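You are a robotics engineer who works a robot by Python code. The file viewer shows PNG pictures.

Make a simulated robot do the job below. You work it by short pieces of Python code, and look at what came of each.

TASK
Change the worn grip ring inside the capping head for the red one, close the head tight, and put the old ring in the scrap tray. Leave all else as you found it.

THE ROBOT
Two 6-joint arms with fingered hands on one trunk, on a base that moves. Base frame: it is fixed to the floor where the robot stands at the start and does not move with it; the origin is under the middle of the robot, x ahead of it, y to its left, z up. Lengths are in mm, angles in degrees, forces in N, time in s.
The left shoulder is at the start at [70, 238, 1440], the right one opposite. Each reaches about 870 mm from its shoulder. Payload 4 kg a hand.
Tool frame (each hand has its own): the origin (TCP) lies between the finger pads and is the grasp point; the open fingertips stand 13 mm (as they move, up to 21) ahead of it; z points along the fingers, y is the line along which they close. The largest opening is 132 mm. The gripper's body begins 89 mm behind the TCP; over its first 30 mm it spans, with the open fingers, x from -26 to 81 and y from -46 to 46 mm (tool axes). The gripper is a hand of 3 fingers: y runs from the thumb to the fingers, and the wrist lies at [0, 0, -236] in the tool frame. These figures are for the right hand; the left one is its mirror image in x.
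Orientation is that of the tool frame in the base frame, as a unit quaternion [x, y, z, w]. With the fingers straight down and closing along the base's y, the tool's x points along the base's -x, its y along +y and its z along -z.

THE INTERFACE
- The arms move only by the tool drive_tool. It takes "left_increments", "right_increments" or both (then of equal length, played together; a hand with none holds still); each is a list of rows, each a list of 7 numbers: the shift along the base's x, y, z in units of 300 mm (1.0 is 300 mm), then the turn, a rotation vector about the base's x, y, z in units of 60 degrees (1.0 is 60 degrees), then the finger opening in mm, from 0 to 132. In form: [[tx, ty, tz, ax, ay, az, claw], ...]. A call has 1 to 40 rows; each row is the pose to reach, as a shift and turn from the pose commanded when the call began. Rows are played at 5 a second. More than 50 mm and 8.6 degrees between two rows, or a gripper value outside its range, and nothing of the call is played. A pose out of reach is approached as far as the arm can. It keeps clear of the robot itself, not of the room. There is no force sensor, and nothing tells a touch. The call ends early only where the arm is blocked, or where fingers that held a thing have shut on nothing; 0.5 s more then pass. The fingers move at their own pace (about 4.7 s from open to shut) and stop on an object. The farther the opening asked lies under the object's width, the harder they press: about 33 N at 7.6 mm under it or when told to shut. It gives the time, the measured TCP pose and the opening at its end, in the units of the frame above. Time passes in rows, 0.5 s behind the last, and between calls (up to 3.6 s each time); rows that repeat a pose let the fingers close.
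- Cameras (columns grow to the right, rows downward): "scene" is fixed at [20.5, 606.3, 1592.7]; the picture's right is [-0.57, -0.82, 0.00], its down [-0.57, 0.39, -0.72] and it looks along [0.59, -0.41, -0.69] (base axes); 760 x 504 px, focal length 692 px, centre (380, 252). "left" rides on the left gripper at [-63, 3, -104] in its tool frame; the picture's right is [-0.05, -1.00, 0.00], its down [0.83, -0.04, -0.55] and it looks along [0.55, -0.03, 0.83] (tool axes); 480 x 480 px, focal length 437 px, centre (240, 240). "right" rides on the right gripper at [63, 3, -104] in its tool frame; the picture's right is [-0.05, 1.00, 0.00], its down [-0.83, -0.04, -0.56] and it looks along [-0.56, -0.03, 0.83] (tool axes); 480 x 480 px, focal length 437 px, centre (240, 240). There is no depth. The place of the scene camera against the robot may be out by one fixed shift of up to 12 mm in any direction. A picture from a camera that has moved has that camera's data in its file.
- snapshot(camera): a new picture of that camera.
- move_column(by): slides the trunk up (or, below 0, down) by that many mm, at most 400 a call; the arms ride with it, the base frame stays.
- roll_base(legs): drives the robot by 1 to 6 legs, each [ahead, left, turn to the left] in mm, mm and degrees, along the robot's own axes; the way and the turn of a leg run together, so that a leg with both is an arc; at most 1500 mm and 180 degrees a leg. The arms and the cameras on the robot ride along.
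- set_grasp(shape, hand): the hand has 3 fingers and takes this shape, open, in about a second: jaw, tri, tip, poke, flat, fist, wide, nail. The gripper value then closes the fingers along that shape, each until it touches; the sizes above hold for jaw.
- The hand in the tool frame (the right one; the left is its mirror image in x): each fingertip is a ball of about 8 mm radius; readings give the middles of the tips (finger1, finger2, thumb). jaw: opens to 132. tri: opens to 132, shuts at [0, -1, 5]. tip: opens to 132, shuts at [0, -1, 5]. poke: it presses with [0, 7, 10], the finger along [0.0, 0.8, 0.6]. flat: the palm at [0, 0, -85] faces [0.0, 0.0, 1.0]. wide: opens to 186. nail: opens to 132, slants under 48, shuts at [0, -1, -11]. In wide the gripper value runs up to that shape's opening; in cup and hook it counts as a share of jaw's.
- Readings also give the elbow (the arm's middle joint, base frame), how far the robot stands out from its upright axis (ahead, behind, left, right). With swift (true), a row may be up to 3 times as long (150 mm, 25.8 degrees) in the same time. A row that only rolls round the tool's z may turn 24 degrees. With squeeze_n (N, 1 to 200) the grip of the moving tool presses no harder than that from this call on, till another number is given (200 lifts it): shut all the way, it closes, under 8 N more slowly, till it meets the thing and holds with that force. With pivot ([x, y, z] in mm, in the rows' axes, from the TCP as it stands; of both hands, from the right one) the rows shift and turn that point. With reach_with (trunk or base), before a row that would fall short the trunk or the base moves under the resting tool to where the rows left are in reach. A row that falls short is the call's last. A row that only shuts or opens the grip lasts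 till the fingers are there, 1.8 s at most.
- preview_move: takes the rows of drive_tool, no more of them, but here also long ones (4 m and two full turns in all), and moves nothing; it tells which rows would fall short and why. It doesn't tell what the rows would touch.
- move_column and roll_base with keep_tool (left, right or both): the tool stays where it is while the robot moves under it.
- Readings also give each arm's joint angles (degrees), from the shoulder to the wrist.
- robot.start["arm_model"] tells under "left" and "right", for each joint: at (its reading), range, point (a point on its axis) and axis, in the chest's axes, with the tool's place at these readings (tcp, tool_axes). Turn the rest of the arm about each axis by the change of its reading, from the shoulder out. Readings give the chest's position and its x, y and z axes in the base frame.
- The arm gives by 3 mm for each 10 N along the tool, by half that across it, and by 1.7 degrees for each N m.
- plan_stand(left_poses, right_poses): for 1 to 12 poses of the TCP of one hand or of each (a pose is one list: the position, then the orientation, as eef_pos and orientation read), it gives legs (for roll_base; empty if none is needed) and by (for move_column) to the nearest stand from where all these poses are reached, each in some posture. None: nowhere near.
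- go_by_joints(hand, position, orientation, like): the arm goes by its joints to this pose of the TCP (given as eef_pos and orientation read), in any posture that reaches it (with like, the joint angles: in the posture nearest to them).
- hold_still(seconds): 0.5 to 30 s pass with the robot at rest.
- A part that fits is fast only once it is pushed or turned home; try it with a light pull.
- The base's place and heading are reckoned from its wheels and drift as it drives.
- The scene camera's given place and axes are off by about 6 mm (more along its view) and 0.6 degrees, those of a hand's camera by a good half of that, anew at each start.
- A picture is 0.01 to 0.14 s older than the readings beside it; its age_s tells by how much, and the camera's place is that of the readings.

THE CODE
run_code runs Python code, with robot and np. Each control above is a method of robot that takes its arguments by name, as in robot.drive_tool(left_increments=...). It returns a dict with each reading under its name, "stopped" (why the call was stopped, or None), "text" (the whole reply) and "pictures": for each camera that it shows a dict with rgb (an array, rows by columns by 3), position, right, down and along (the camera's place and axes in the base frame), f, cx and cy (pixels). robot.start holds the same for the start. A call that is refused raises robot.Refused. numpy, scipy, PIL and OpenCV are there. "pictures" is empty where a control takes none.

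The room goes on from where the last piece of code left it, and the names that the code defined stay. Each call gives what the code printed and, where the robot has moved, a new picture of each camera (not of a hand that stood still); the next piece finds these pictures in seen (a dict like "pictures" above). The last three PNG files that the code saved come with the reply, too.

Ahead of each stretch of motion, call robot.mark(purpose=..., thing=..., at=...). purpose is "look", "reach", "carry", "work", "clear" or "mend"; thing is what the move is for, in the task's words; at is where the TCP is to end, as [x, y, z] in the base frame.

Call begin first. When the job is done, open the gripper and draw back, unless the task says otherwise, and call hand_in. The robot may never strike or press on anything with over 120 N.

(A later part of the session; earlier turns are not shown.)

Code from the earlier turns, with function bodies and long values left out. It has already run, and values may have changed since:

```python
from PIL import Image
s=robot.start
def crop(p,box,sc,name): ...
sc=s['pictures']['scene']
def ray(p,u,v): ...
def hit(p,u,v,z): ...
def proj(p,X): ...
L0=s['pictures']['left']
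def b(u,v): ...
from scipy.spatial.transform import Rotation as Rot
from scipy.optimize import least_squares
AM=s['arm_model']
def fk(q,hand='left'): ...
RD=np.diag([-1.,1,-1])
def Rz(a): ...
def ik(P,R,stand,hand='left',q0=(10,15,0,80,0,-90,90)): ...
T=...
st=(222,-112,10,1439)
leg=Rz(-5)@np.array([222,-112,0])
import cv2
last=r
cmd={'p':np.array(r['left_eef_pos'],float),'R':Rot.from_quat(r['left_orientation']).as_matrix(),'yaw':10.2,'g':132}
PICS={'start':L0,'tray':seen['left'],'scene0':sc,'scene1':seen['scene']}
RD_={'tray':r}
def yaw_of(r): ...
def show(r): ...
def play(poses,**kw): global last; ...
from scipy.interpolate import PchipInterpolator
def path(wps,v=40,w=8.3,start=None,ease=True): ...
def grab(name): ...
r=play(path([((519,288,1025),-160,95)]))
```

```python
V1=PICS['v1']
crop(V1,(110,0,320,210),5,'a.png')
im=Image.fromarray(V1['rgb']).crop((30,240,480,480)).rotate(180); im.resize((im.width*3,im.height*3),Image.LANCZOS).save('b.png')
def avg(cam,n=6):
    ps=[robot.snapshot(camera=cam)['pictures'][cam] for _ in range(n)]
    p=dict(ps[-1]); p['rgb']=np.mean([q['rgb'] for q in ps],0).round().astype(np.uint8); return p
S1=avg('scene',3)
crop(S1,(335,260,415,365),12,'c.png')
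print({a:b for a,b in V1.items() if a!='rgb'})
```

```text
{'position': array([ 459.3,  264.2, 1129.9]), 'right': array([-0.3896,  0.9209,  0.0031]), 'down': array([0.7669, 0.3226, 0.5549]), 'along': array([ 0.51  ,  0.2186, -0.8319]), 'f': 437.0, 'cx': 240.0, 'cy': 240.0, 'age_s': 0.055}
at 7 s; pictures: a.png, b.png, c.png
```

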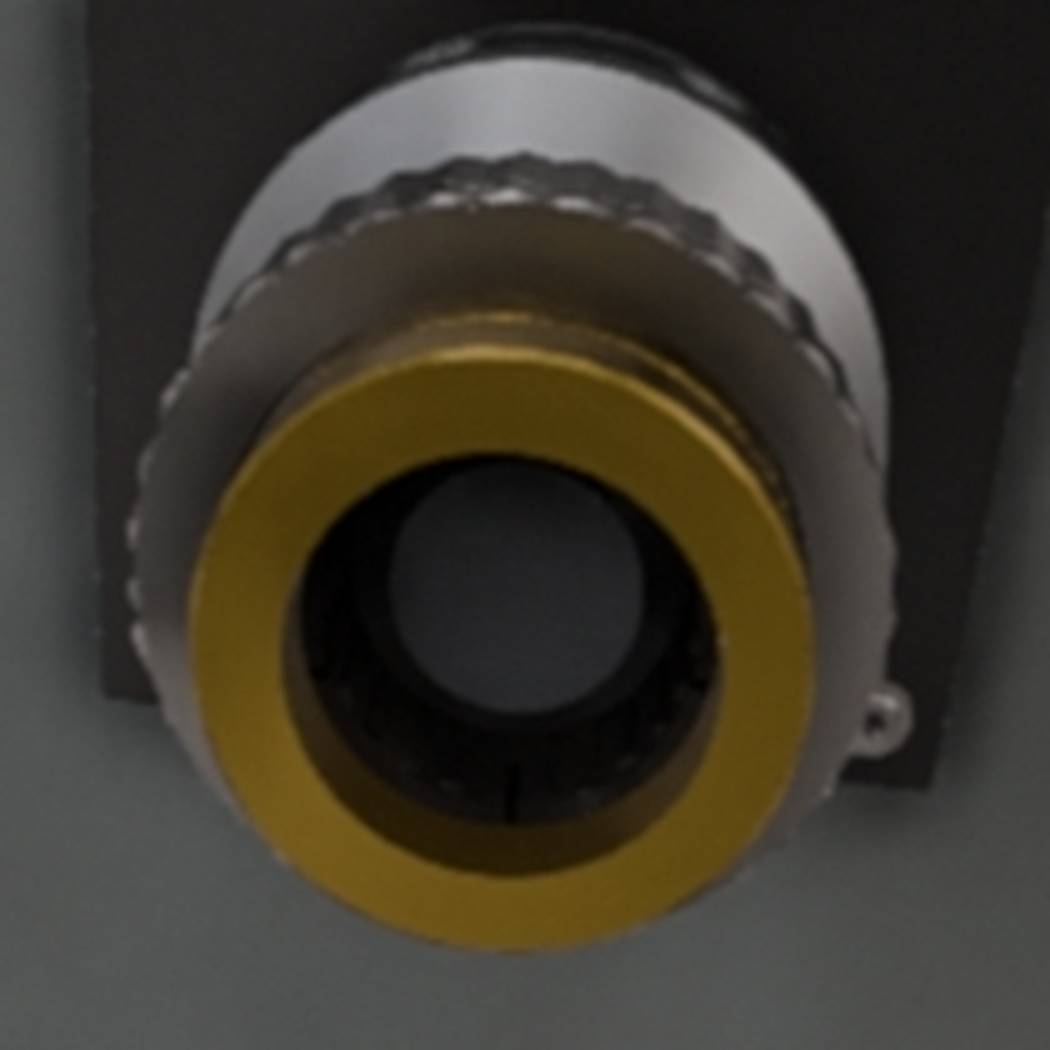

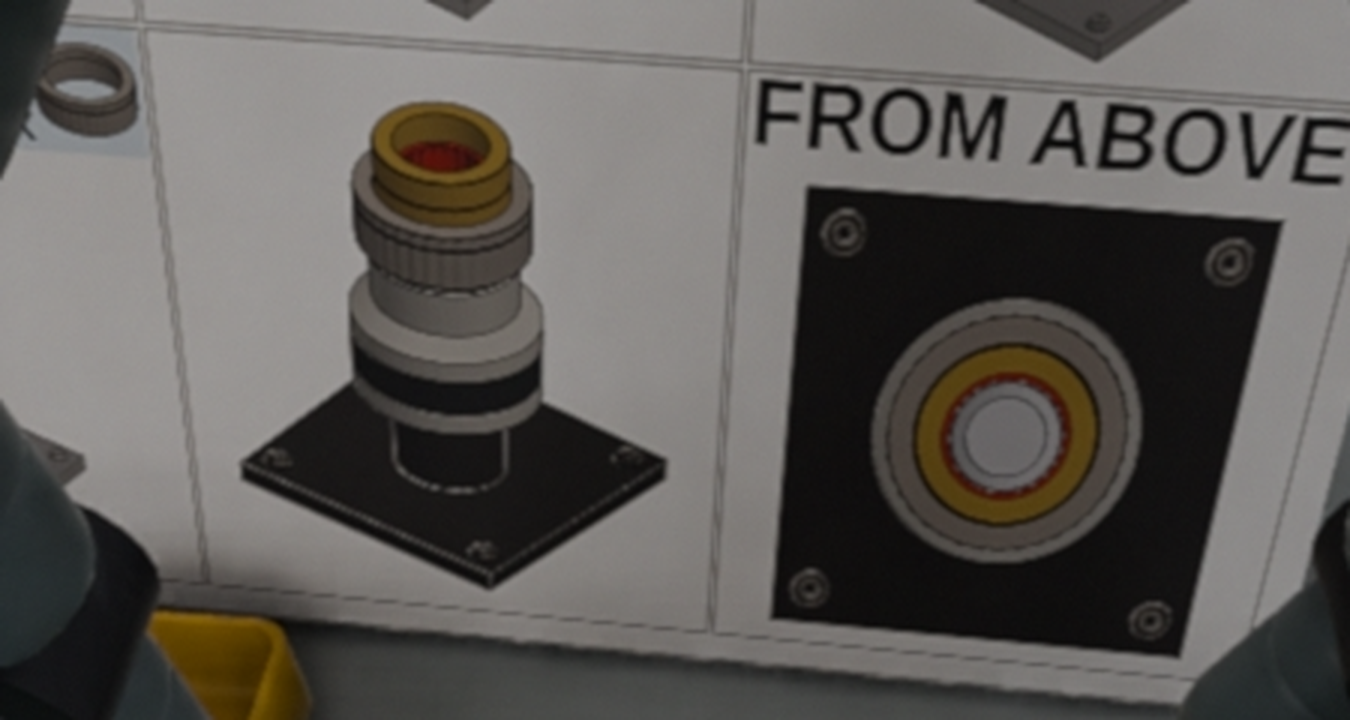

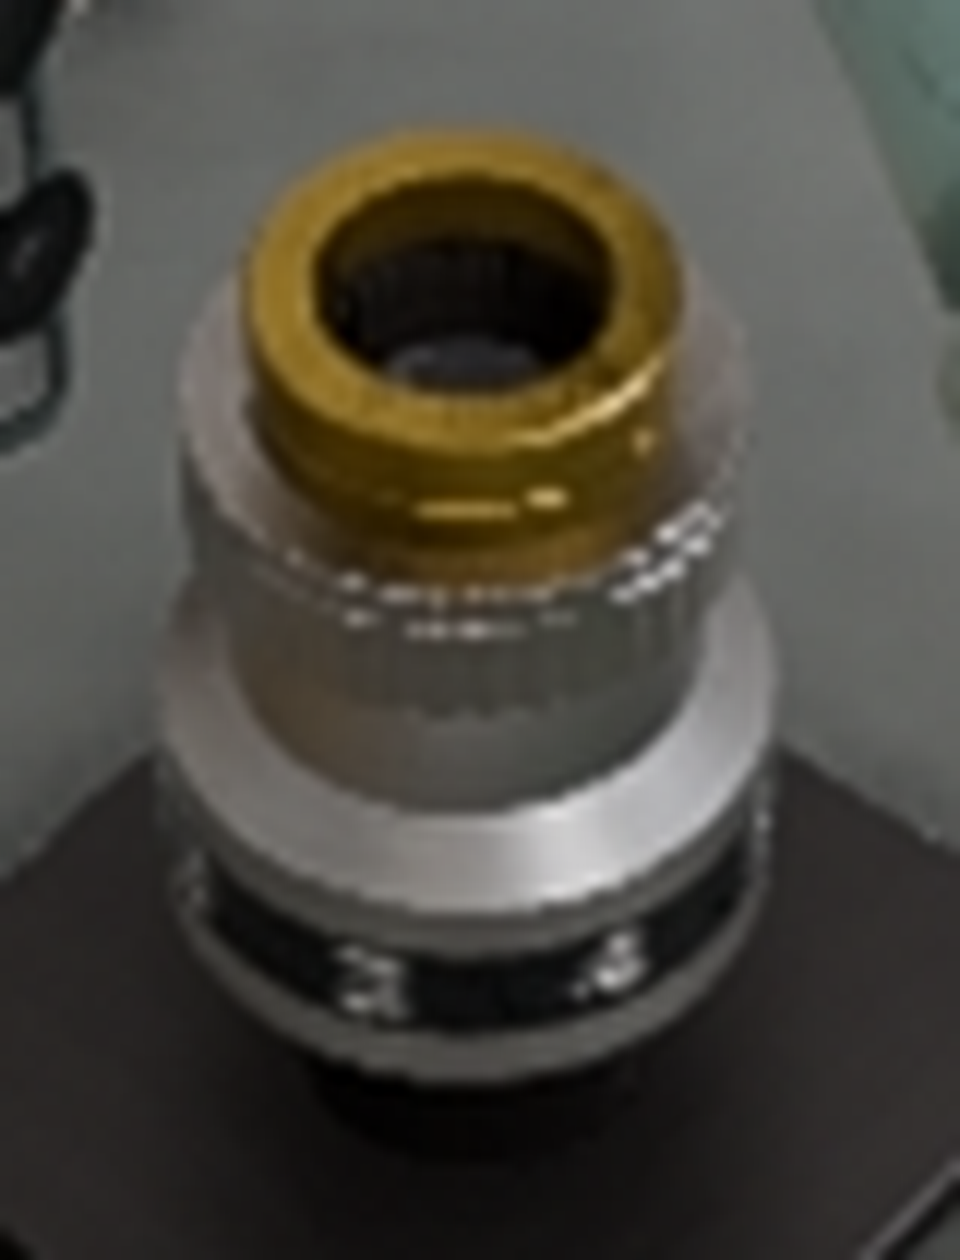

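```python
from scipy.ndimage import map_coordinates, gaussian_filter1d
def circ(c,r,ang):
    a=np.radians(ang); return np.stack([c[0]+r*np.cos(a),c[1]+r*np.sin(a),c[2]+0*a*r],-1)
def chan(p,kind):
    I=p['rgb'].astype(float)
    return {'y':(I[...,0]+I[...,1])/2-I[...,2],'r':I[...,0]-(I[...,1]+I[...,2])/2,'g':I.mean(2),'R':I[...,0]}[kind]
def edges(p,c,r,kind,sign,w=2.5,angs=None,thr=0):
    I=chan(p,kind); out=[]
    for a in (np.arange(0,360,4) if angs is None else angs):
        rr=np.linspace(r-w,r+w,61); uv=proj(p,circ(c,rr,np.full(61,a)))
        if uv.min()<1 or uv[:,0].max()>I.shape[1]-1 or uv[:,1].max()>I.shape[0]-1: continue
        v=map_coordinates(I,[uv[:,1]-.5,uv[:,0]-.5],order=1)
        sg=max(0.8/ (np.linalg.norm(uv[1]-uv[0])),1)
        g=sign*gaussian_filter1d(v,sg,order=1,mode='nearest'); k=g.argmax()
        if 2<k<58 and g[k]*sg>thr: out.append(uv[k])
    return np.array(out)
def hits(p,uv,z):
    d=p['along']+np.outer((uv[:,0]-p['cx'])/p['f'],p['right'])+np.outer((uv[:,1]-p['cy'])/p['f'],p['down'])
    return p['position']+d*((z-p['position'][2])/d[:,2])[:,None]
def fitc(p,uv,z):
    X=hits(p,uv,z)[:,:2]; A=np.c_[2*X,np.ones(len(X))]; k=np.linalg.lstsq(A,(X**2).sum(1),rcond=None)[0]
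    r=least_squares(lambda v:np.linalg.norm(X-v[:2],axis=1)-v[2],[k[0],k[1],np.sqrt(k[2]+k[0]**2+k[1]**2)],loss='cauchy',f_scale=0.2)
    return r.x,np.median(abs(r.fun))
def findc(p,c,r,kind,sign,w=2.5,angs=None,thr=0):
    c=list(c)
    for ww in (w,max(w*0.6,1.2)):
        uv=edges(p,c,r,kind,sign,ww,angs,thr); v,e=fitc(p,uv,c[2]); c=[v[0],v[1],c[2]]; r=v[2]
    return v,e,uv
def overlay(p,circles,box,scl,name,pts=None,gain=1.0):
    im=Image.fromarray(p['rgb']).crop(box); im=np.array(im.resize((int(im.width*scl),int(im.height*scl)),Image.LANCZOS))
    if gain!=1: im=(255*(im/255.)**(1/gain)).astype(np.uint8)
    for c,r in circles:
        for u in (proj(p,circ(c,r,np.arange(0,360,5.)))-box[:2])*scl: cv2.circle(im,(int(round(u[0])),int(round(u[1]))),1,(0,255,255),-1)
    if pts is not None:
        for u in (np.array(pts)-box[:2])*scl: cv2.circle(im,(int(round(u[0])),int(round(u[1]))),2,(255,0,255),-1)
    Image.fromarray(im).save(name)
c0=hit(V1,110+502/5,660/5,956); print(c0)
vi,e,E1i=findc(V1,c0,16,'R',1); print(vi,e)
vo,e,E1o=findc(V1,c0,23,'y',-1); print(vo,e)
si,e,ESi=findc(S1,[524,268,956],16,'R',1,w=4); print(si,e)
for z in (945,950,955,960,965): print(z,fitc(V1,E1i,z)[0].round(2),fitc(S1,ESi,z)[0].round(2))
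overlay(S1,[([*si[:2],956],23),([*si[:2],940],30),([*si[:2],920],30),([*si[:2],902],26),([*si[:2],895],33.5)],(335,260,415,365),12,'c.png')
overlay(V1,[([*vi[:2],956],vo[2]),([*vi[:2],940],30),([*vi[:2],920],30),([*vi[:2],895],33.5)],(110,0,320,210),5,'a.png',E1i)
```

```text
[521.53239903 277.92472394 956.        ]
[520.41030967 278.00958253  16.07611809] 0.35290003090366273
[522.27539399 278.33085652  25.55759897] 0.05841736678632259
[524.32721854 267.92398912  16.1082633 ] 0.10059417472631615
945 [524.28 278.89  17.09] [533.03 262.08  16.39]
950 [522.52 278.49  16.63] [529.08 264.74  16.26]
955 [520.76 278.09  16.17] [525.12 267.39  16.13]
960 [519.   277.69  15.71] [521.16 270.05  16.01]
965 [517.25 277.29  15.25] [517.21 272.71  15.88]
at 7 s; pictures: c.png, a.png
```

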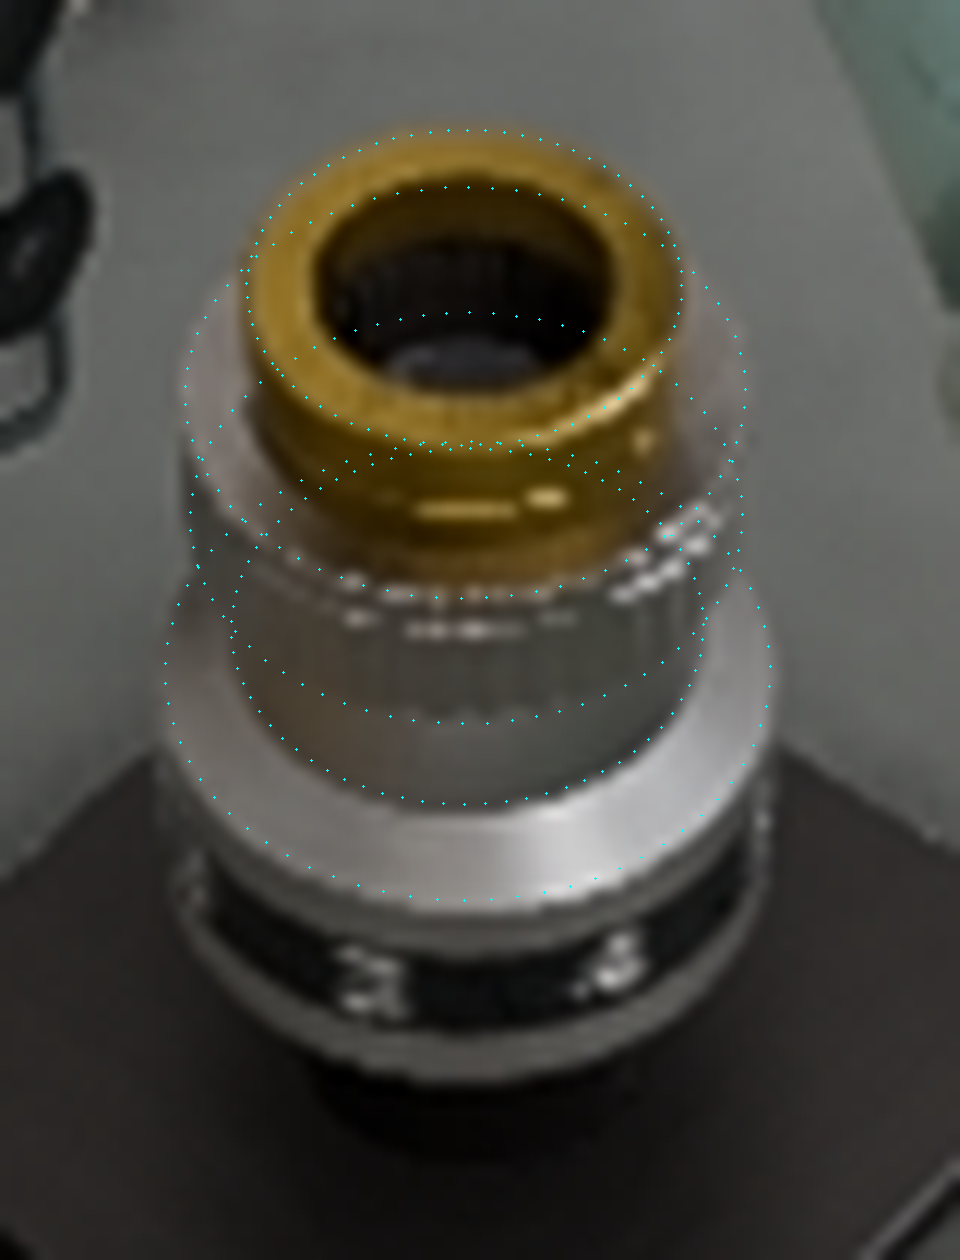

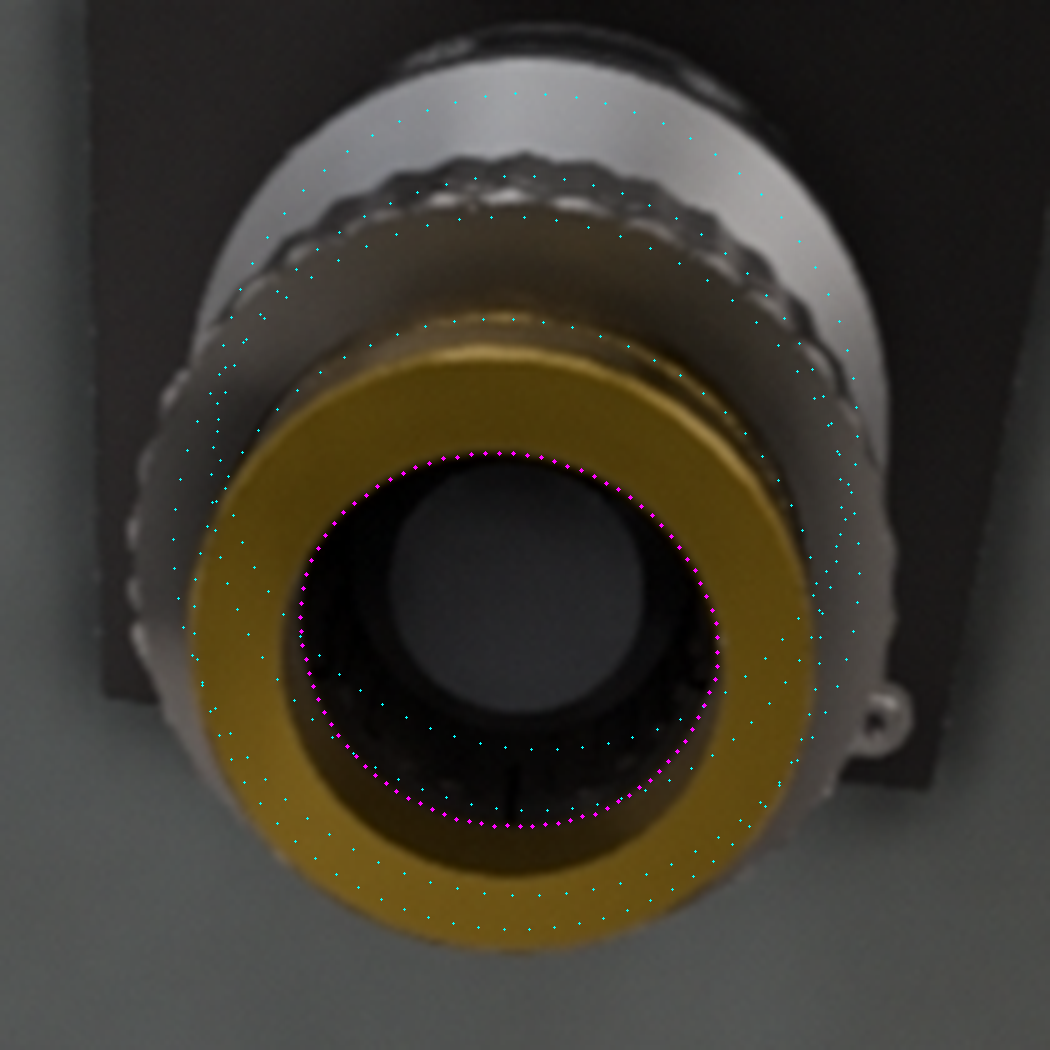

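```python
vi,e,E1i=findc(V1,[522.3,278.3,956],17.7,'R',1,w=1.2); print(vi,e)
for z in (965,970,975,980): print(z,fitc(V1,E1i,z)[0].round(2),fitc(V1,E1o,z)[0].round(2),fitc(S1,ESi,z)[0].round(2))
r=play(path([((516,277,1003),-255,92)]))
grab('v2'); V2=PICS['v2']
```

```text
[522.87108409 278.47194563  18.07555949] 0.03993387586492858
965 [519.58 277.73  17.14] [519.02 277.6   24.24] [517.21 272.71  15.88]
970 [517.75 277.32  16.62] [517.21 277.19  23.5 ] [513.25 275.36  15.75]
975 [515.93 276.91  16.1 ] [515.4  276.79  22.77] [509.29 278.02  15.63]
980 [514.1  276.5   15.58] [513.58 276.38  22.03] [505.34 280.68  15.5 ]
t 11.1 stop None pos [ 514.5  275.7 1005.3] cmd [ 516.  277. 1003.] yaw -255.2 (-255.0) z [-0.0044  0.0009] w 93.8 tips [[-12.5, 54.0, 5.4], [11.8, 54.2, 5.0], [0.0, -56.2, 3.6]] q [-9.6, 31.7, 0.0, 123.0, 33.1, -108.5, -157.8] chest 1440.3
at 11 s; pictures: scene, left
```

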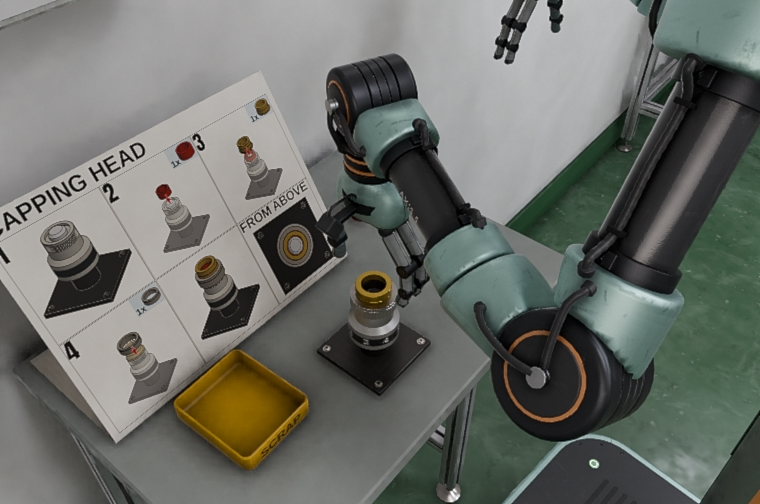

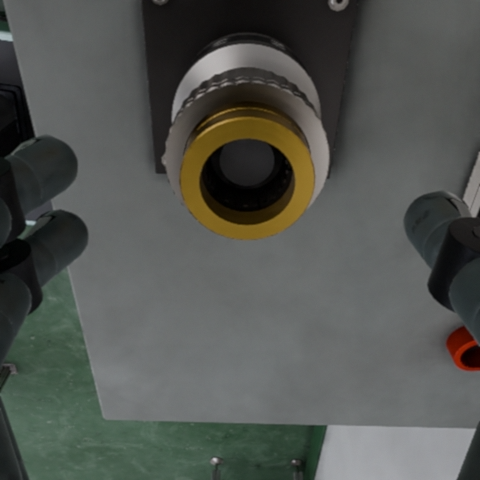

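```python
c0=hit(V2,247,177,970); print(c0)
vo,e,E2o=findc(V2,c0,23.5,'y',-1); print(vo,e)
vi,e,E2i=findc(V2,[*vo[:2],970],vo[2]*0.707,'R',1,w=1.2); print(vi,e)
for z in (960,965,970,975,980): print(z,fitc(V1,E1i,z)[0].round(2),fitc(V2,E2i,z)[0].round(2),'|',fitc(V1,E1o,z)[0].round(2),fitc(V2,E2o,z)[0].round(2),fitc(S1,ESi,z)[0].round(2))
def tool(r): return np.array(r['left_eef_pos'],float),Rot.from_quat(r['left_orientation']).as_matrix()
def tips(r):
    p,R=tool(r); return np.array(r['left_fingertips'])@R.T+p
def tri(obs):
    A=np.zeros((3,3));B=np.zeros(3);rs=[ray(*o) for o in obs]
    for o,d in rs:
        M=np.eye(3)-np.outer(d,d);A+=M;B+=M@o
    X=np.linalg.solve(A,B); return X.round(1),[round(float(np.linalg.norm(np.cross(X-o,d))),1) for o,d in rs]
print('plate corner',tri([(V1,110+103/5,697/5),(V2,331,177)]))
print('table corner',tri([(L0,177,163),(PICS['tray'],60,294)]), tri([(V2,102,419),(sc,574,261)]))
for k in ('v1','v2'):
    p,R=tool(RD_[k]); print(R.T@(PICS[k]['position']-p),R.T@PICS[k]['along'],R.T@PICS[k]['right'])
overlay(V2,[],(0,0,480,480),2.5,'a.png',proj(V2,tips(last)))
overlay(PICS['v2_s'],[],(300,180,450,360),7,'b.png',proj(PICS['v2_s'],tips(last)))
print(robot.snapshot(camera='left')['text'])
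```

```text
[517.96388844 275.73862127 970.        ]
[518.82575492 273.43774176  23.54613675] 0.052213768303067454
[518.9774009  273.01732152  16.64891142] 0.03868805554290056
960 [521.41 278.14  17.66] [520.64 268.32  17.86] | [520.83 278.01  24.97] [520.47 268.77  25.25] [521.16 270.05  16.01]
965 [519.58 277.73  17.14] [519.81 270.67  17.25] | [519.02 277.6   24.24] [519.65 271.11  24.4 ] [517.21 272.71  15.88]
970 [517.75 277.32  16.62] [518.98 273.02  16.65] | [517.21 277.19  23.5 ] [518.83 273.44  23.55] [513.25 275.36  15.75]
975 [515.93 276.91  16.1 ] [518.15 275.36  16.05] | [515.4  276.79  22.77] [518.   275.77  22.69] [509.29 278.02  15.63]
980 [514.1  276.5   15.58] [517.32 277.71  15.44] | [513.58 276.38  22.03] [517.18 278.1   21.84] [505.34 280.68  15.5 ]
plate corner (array([587.7, 238.4, 847.7]), [1.7, 1.7])
table corner (array([300.9, 554.7, 844.6]), [0.3, 0.3]) (array([482. , -79.6, 840.1]), [2.7, 2.7])
[ -63.27566947    2.09020396 -103.82914187] [ 0.55502935 -0.02816699  0.8313198 ] [-0.0524805  -0.99854836  0.00124617]
[ -64.93975138    2.34761785 -102.56499101] [ 0.5557412  -0.02901735  0.83090821] [-5.27823212e-02 -9.98585184e-01  3.82044770e-04]
taken
at 11 s; pictures: a.png, b.png
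```

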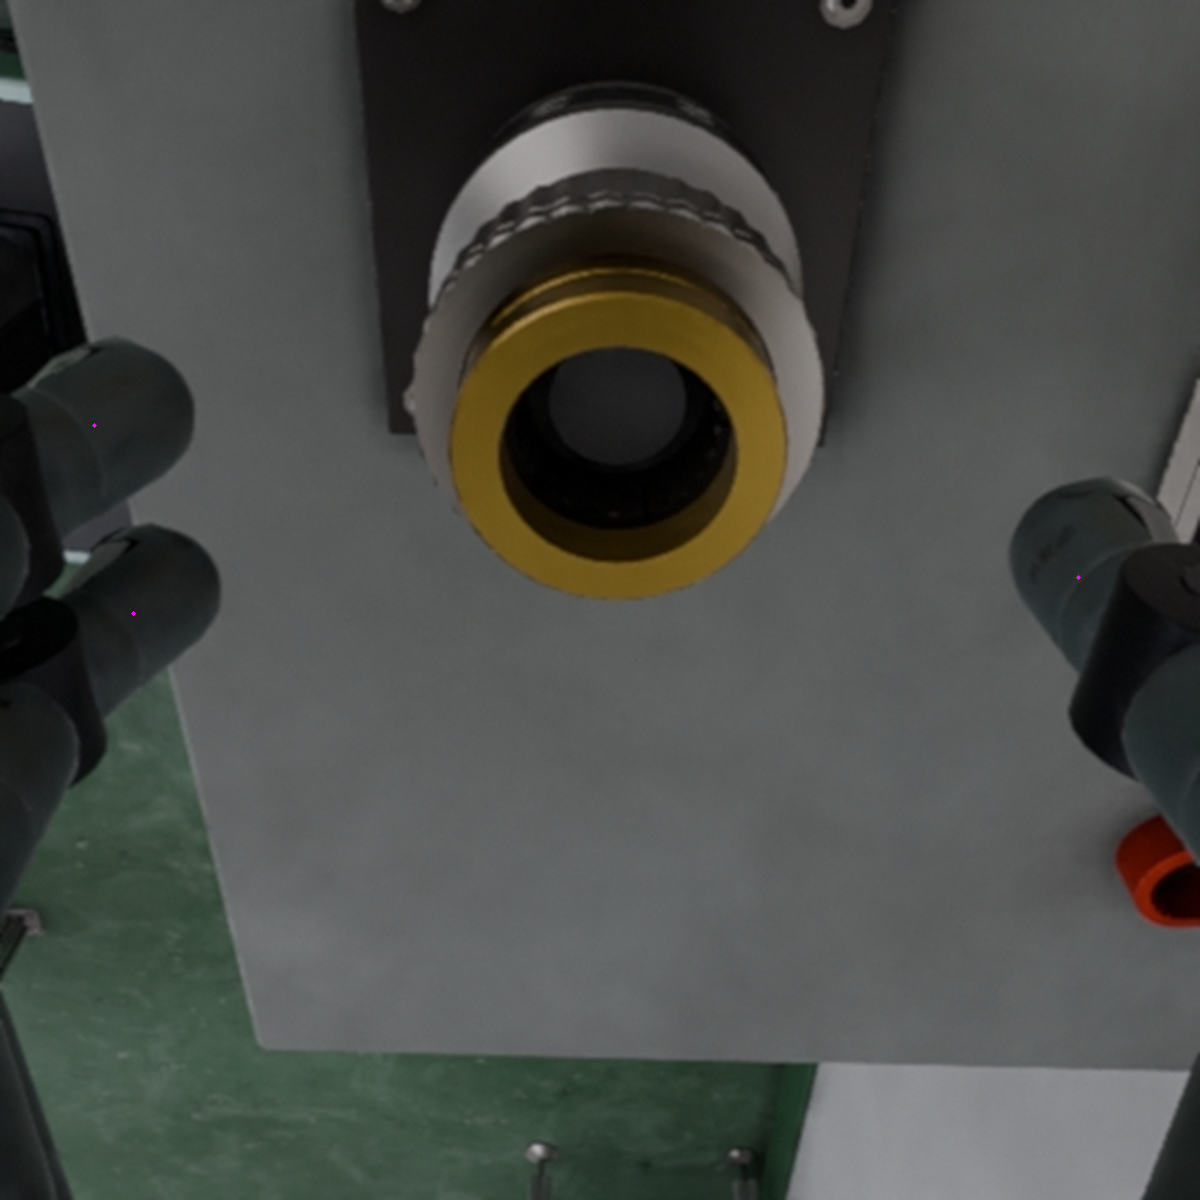

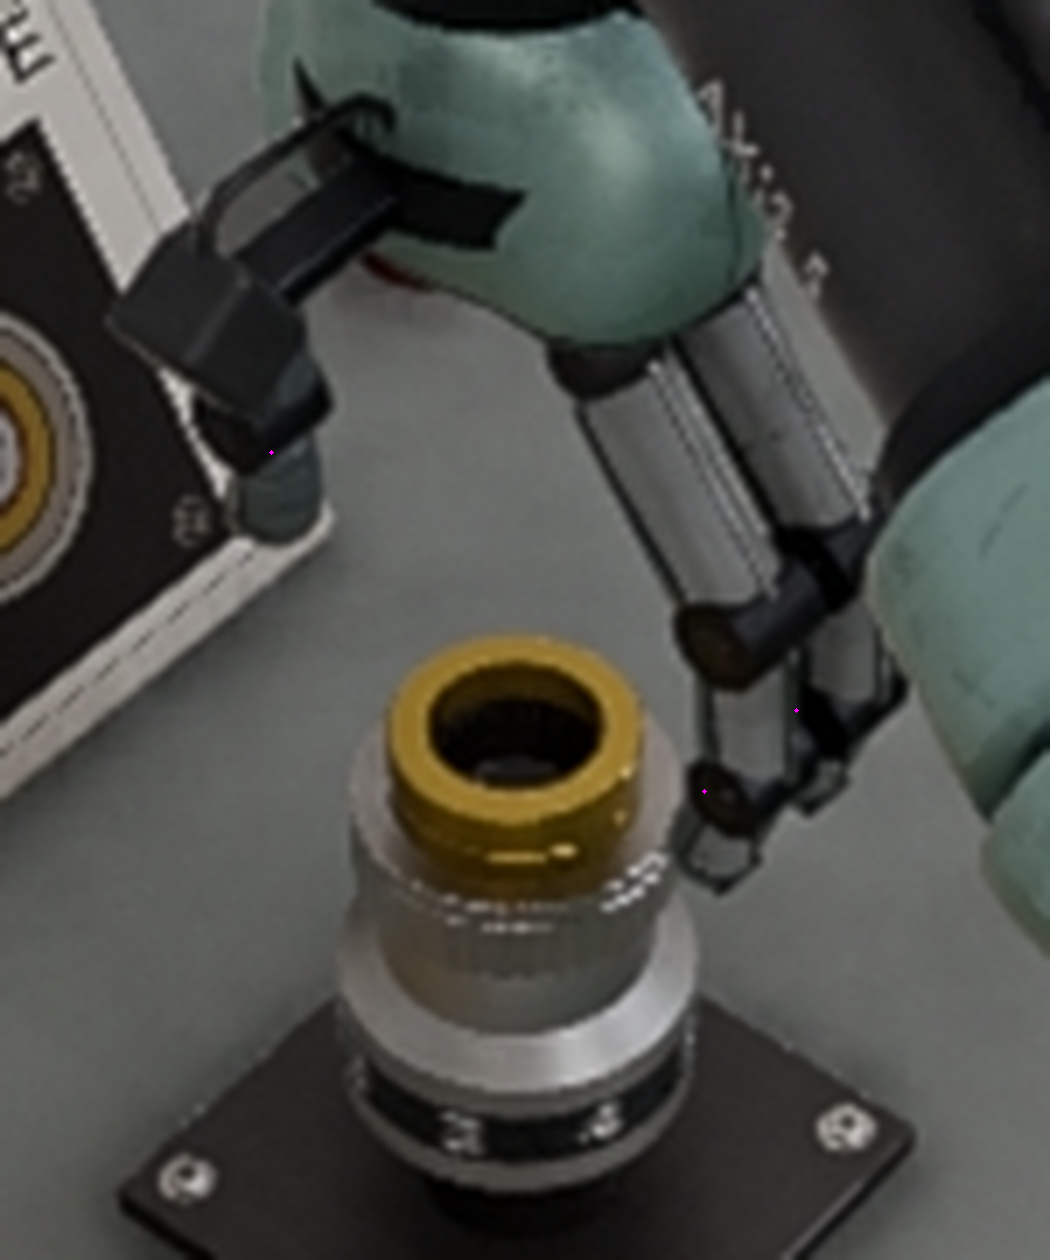

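```python
CAMP=np.array([-63.,3,-104])
def camR(p): return np.stack([p['right'],p['down'],p['along']],1)
MR=Rot.from_matrix([tool(RD_[k])[1].T@camR(PICS[k]) for k in ('tray','v1','v2')]+[tool(s)[1].T@camR(L0)]).mean().as_matrix()
def ctool(p):
    R=camR(p)@MR.T; return p['position']-R@CAMP,R
for k in ('start','tray','v1','v2'):
    p,R=ctool(PICS[k]); print(k,p.round(2),R[:,2].round(4),np.degrees(np.arctan2(-R[1,0],-R[0,0])).round(2))
cmd['p']=cmd['p']+[-1.5,0.75,0.85]
CM={}
def grab(name):
    PICS[name]=robot.snapshot(camera='left')['pictures']['left']; RD_[name]=last; CM[name]=dict(cmd)
    PICS[name+'_s']=robot.snapshot(camera='scene')['pictures']['scene']
    p,R=ctool(PICS[name]); print(name,'camTCP',p.round(2),'d',(p-cmd['p']).round(2),'z',R[:2,2].round(4),'dyaw',((np.degrees(np.arctan2(-R[1,0],-R[0,0]))-cmd['yaw']+180)%360-180).round(2))
    return PICS[name]
r=play(path([((516.4,275,955),-262,82)],v=20))
V3=grab('v3')
```

```text
start [347.43 519.25 985.25] [-7.0e-04 -1.6e-03 -1.0e+00] 0.08
tray [475.56 460.21 985.53] [-0.0014 -0.003  -1.    ] 10.08
v1 [ 517.28  288.83 1025.86] [-0.0021  0.0031 -1.    ] -160.06
v2 [ 514.72  277.64 1003.94] [-3.9e-03 -3.0e-04 -1.0e+00] 104.83
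t 12.3 stop None pos [513.6 272.1 955.1] cmd [516.4 275.  955. ] yaw -262.3 (-262.0) z [-0.0072  0.0009] w 79.6 tips [[-11.8, 48.3, 6.4], [12.3, 48.4, 4.3], [0.1, -50.5, 4.4]] q [-11.3, 25.2, 0.0, 116.5, 25.3, -102.9, -171.2] chest 1440.3
v3 camTCP [514.66 274.91 956.07] d [-1.74 -0.09  1.07] z [-0.005   0.0014] dyaw -0.33
at 12 s; pictures: scene, left
```

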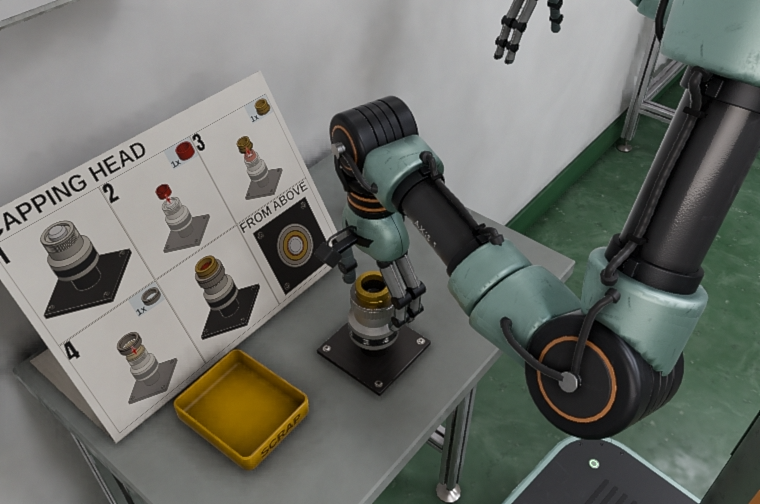

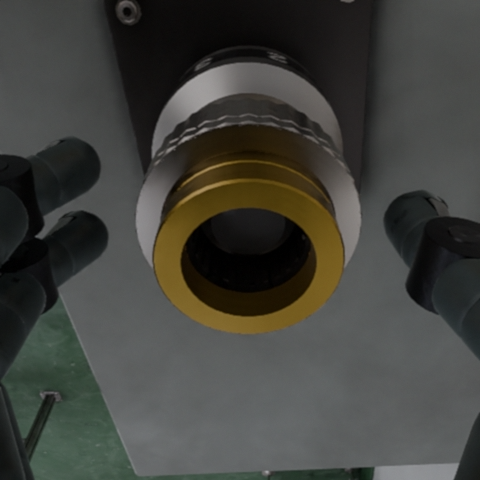

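```python
c0=hit(V3,249,258,972); print(c0)
vi,e,E3i=findc(V3,[518,273,972],16.4,'y',1,w=1.5); print(vi,e)
vo,e,E3o=findc(V3,[*vi[:2],972],23.2,'y',-1,w=1.2); print(vo,e)
for z in (968,970,972,974,976): print(z,fitc(V1,E1i,z)[0].round(2),fitc(V2,E2i,z)[0].round(2),fitc(V3,E3i,z)[0].round(2),fitc(V3,E3o,z)[0].round(2))
def fkb(r):
    p,R,_=fk(r['left_joint angles']); A=np.array(r['chest axes']).T
    return A@p+r['chest position'],A@R
for k in ('tray','v1','v2','v3'): print(k,fkb(RD_[k])[0].round(1),(Rz(10.2)@fk(RD_[k]['left_joint angles'])[0]+[227,-110,1440]).round(1),RD_[k]['left_eef_pos'],ctool(PICS[k])[0].round(1),RD_[k]['chest position'],RD_[k]['robot x, y, heading'])
overlay(V3,[([*vi[:2],972],vi[2]),([*vi[:2],956],30),([*vi[:2],937],30)],(0,0,480,480),2.5,'a.png',proj(V3,np.array(last['left_fingertips'])@ctool(V3)[1].T+ctool(V3)[0]))
overlay(PICS['v3_s'],[],(320,230,450,360),8,'b.png',proj(PICS['v2_s'],tips(last)))
```

```text
[517.38937534 274.22431803 972.        ]
[517.82128524 271.56374614  17.01030401] 0.035224137902044816
[517.72435056 271.96100664  24.03473865] 0.0645030795635364
968 [518.48 277.49  16.83] [519.31 272.08  16.89] [518.46 268.61  17.78] [518.36 269.02  25.13]
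970 [517.75 277.32  16.62] [518.98 273.02  16.65] [518.14 270.08  17.4 ] [518.04 270.49  24.58]
972 [517.02 277.16  16.41] [518.65 273.96  16.41] [517.82 271.56  17.01] [517.72 271.96  24.03]
974 [516.29 277.    16.2 ] [518.31 274.9   16.17] [517.5  273.04  16.62] [517.41 273.43  23.49]
976 [515.56 276.83  16.  ] [517.98 275.83  15.93] [517.19 274.52  16.24] [517.09 274.9   22.94]
tray [471.4 456.1 987.1] [472.3 457.1 988.7] [474.6, 458.3, 986.1] [475.6 460.2 985.5] [226.4, -110.0, 1439.8] [228.1, -109.5, 10.4]
v1 [ 513.8  285.8 1027.7] [ 515.4  286.8 1028.3] [517.8, 288.1, 1026.0] [ 517.3  288.8 1025.9] [225.7, -110.3, 1440.3] [228.1, -109.4, 10.4]
v2 [ 511.2  273.6 1007.1] [ 513.   274.6 1007.7] [514.5, 275.7, 1005.3] [ 514.7  277.6 1003.9] [225.6, -110.2, 1440.3] [228.0, -109.4, 10.4]
v3 [512.1 270.6 957.8] [514.  271.6 958.3] [513.6, 272.1, 955.1] [514.7 274.9 956.1] [225.5, -110.3, 1440.3] [228.0, -109.4, 10.4]
at 12 s; pictures: a.png, b.png
```

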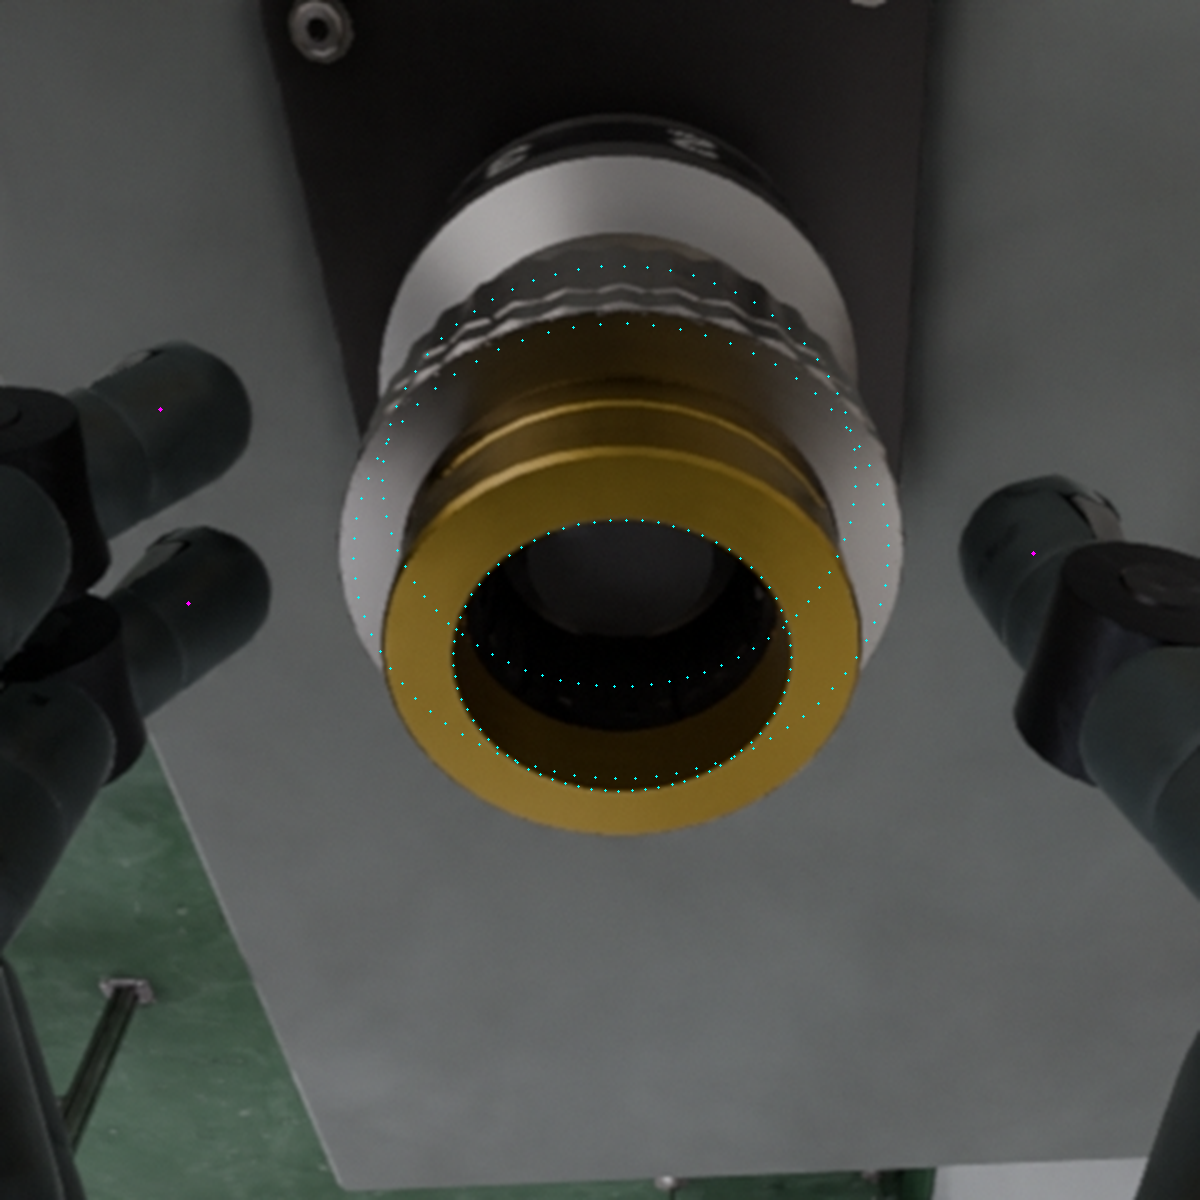

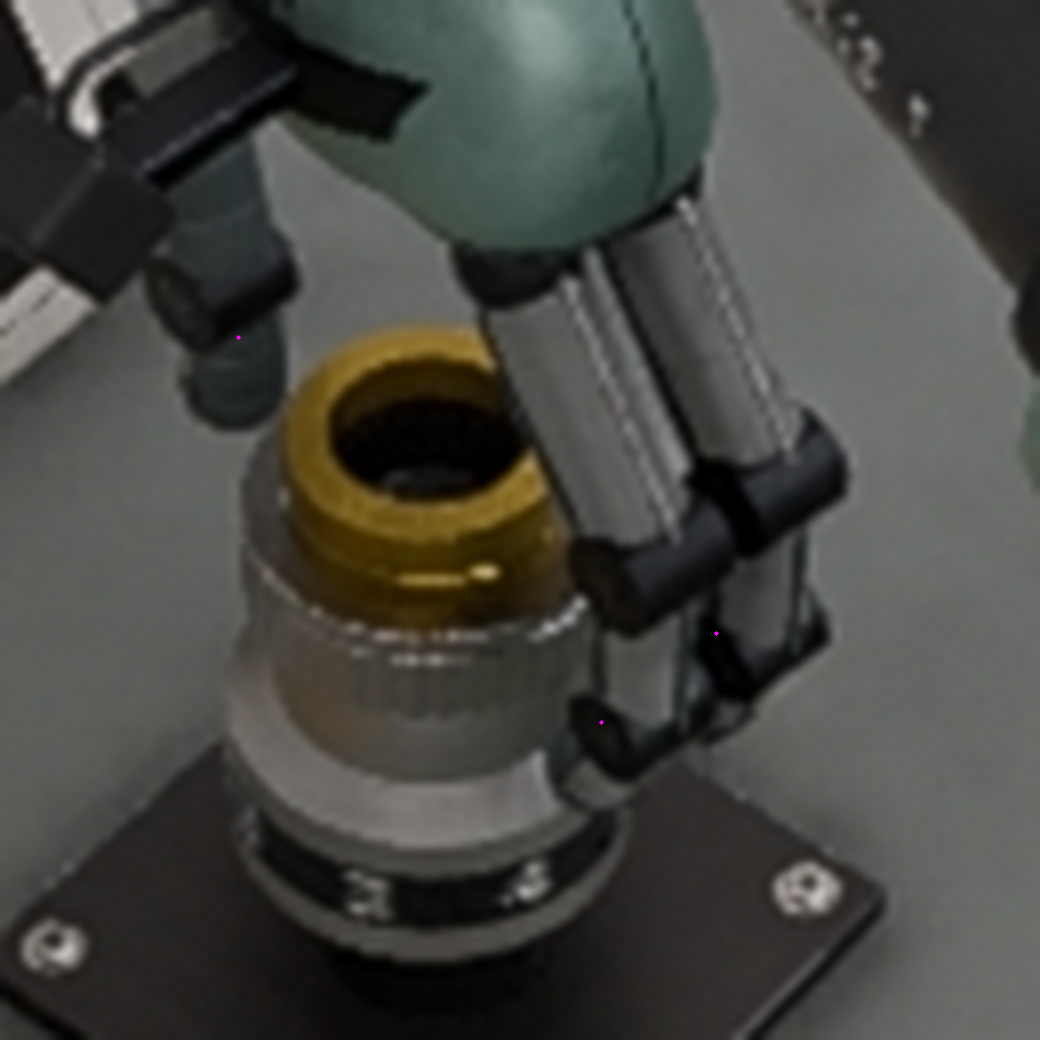

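```python
p=cmd['p']+[1.2,0.3,0]
r=play([(p,-261,70),(p,-261,45),(p,-261,45)])
V4=grab('v4')
vi,e,E4i=findc(V4,[517,275.8,977.7],15.9,'y',1,w=1.5); print(vi,e)
```

```text
t 14.0 stop None pos [516.1 272.8 954.7] cmd [517.6 275.3 955. ] yaw -261.2 (-261.0) z [-0.0085 -0.0006] w 50.9 tips [[-12.7, 34.5, 5.4], [12.2, 32.8, 5.3], [0.4, -34.9, 3.8]] q [-10.9, 25.1, 0.0, 116.1, 25.2, -103.1, -170.5] chest 1440.3
v4 camTCP [516.1  275.72 955.39] d [-1.5   0.42  0.39] z [-0.0061  0.0005] dyaw -0.35
[516.51652542 275.90408283  15.88736956] 0.03720687240102549
at 14 s; pictures: scene, left
```

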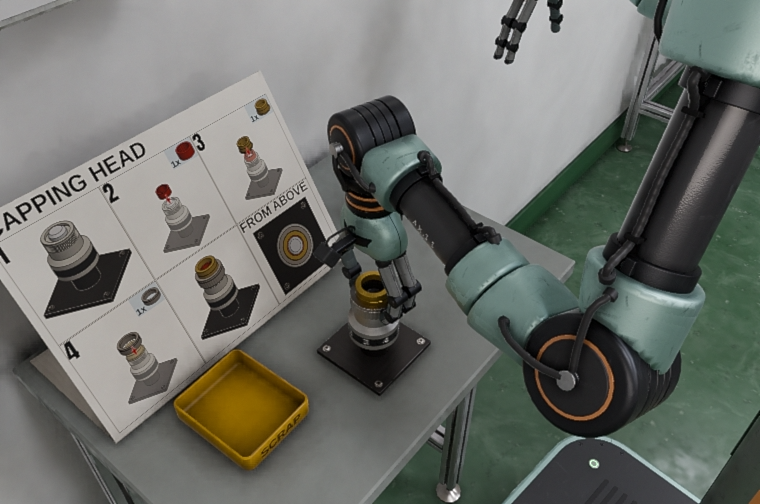

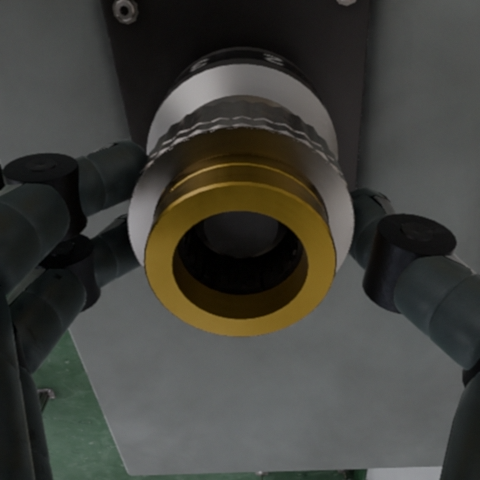

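```python
robot.mark(purpose='work',thing='nut of the capping head (unscrew)',at=[516,276,958])
PH=cmd['p'].copy()
r=play(path([(PH+[0,0,0.7],-171,45)]))
V5=grab('v5')
vi,e,E5i=findc(V5,[516.5,275.8,977.7],15.9,'y',1,w=1.5); print(vi,e)
def side(names,box,scl,name,gain=1.0):
    ims=[Image.fromarray(PICS[n]['rgb']).crop(box) for n in names]
    ims=[np.array(i.resize((int(i.width*scl),int(i.height*scl)),Image.LANCZOS)) for i in ims]
    Image.fromarray((255*(np.hstack(ims)/255.)**(1/gain)).astype(np.uint8)).save(name)
side(['v4','v5'],(100,20,400,350),3,'a.png',1.4)
side(['v4_s','v5_s'],(310,240,440,400),6,'b.png')
```

```text
t 17.0 stop None pos [516.1 274.  955.9] cmd [517.6 275.3 955.7] yaw -170.9 (-171.0) z [-0.0023  0.0038] w 51.0 tips [[-12.7, 34.5, 5.4], [12.2, 32.8, 5.3], [0.4, -34.9, 3.8]] q [-11.0, 25.2, 0.0, 116.3, 25.2, -103.0, -79.9] chest 1438.6
v5 camTCP [517.58 276.72 955.93] d [-0.02  1.42  0.23] z [-0.0035  0.0032] dyaw 0.06
[517.17888009 277.59819368  15.94344824] 0.041122980073486914
at 17 s; pictures: scene, left, a.png, b.png
```

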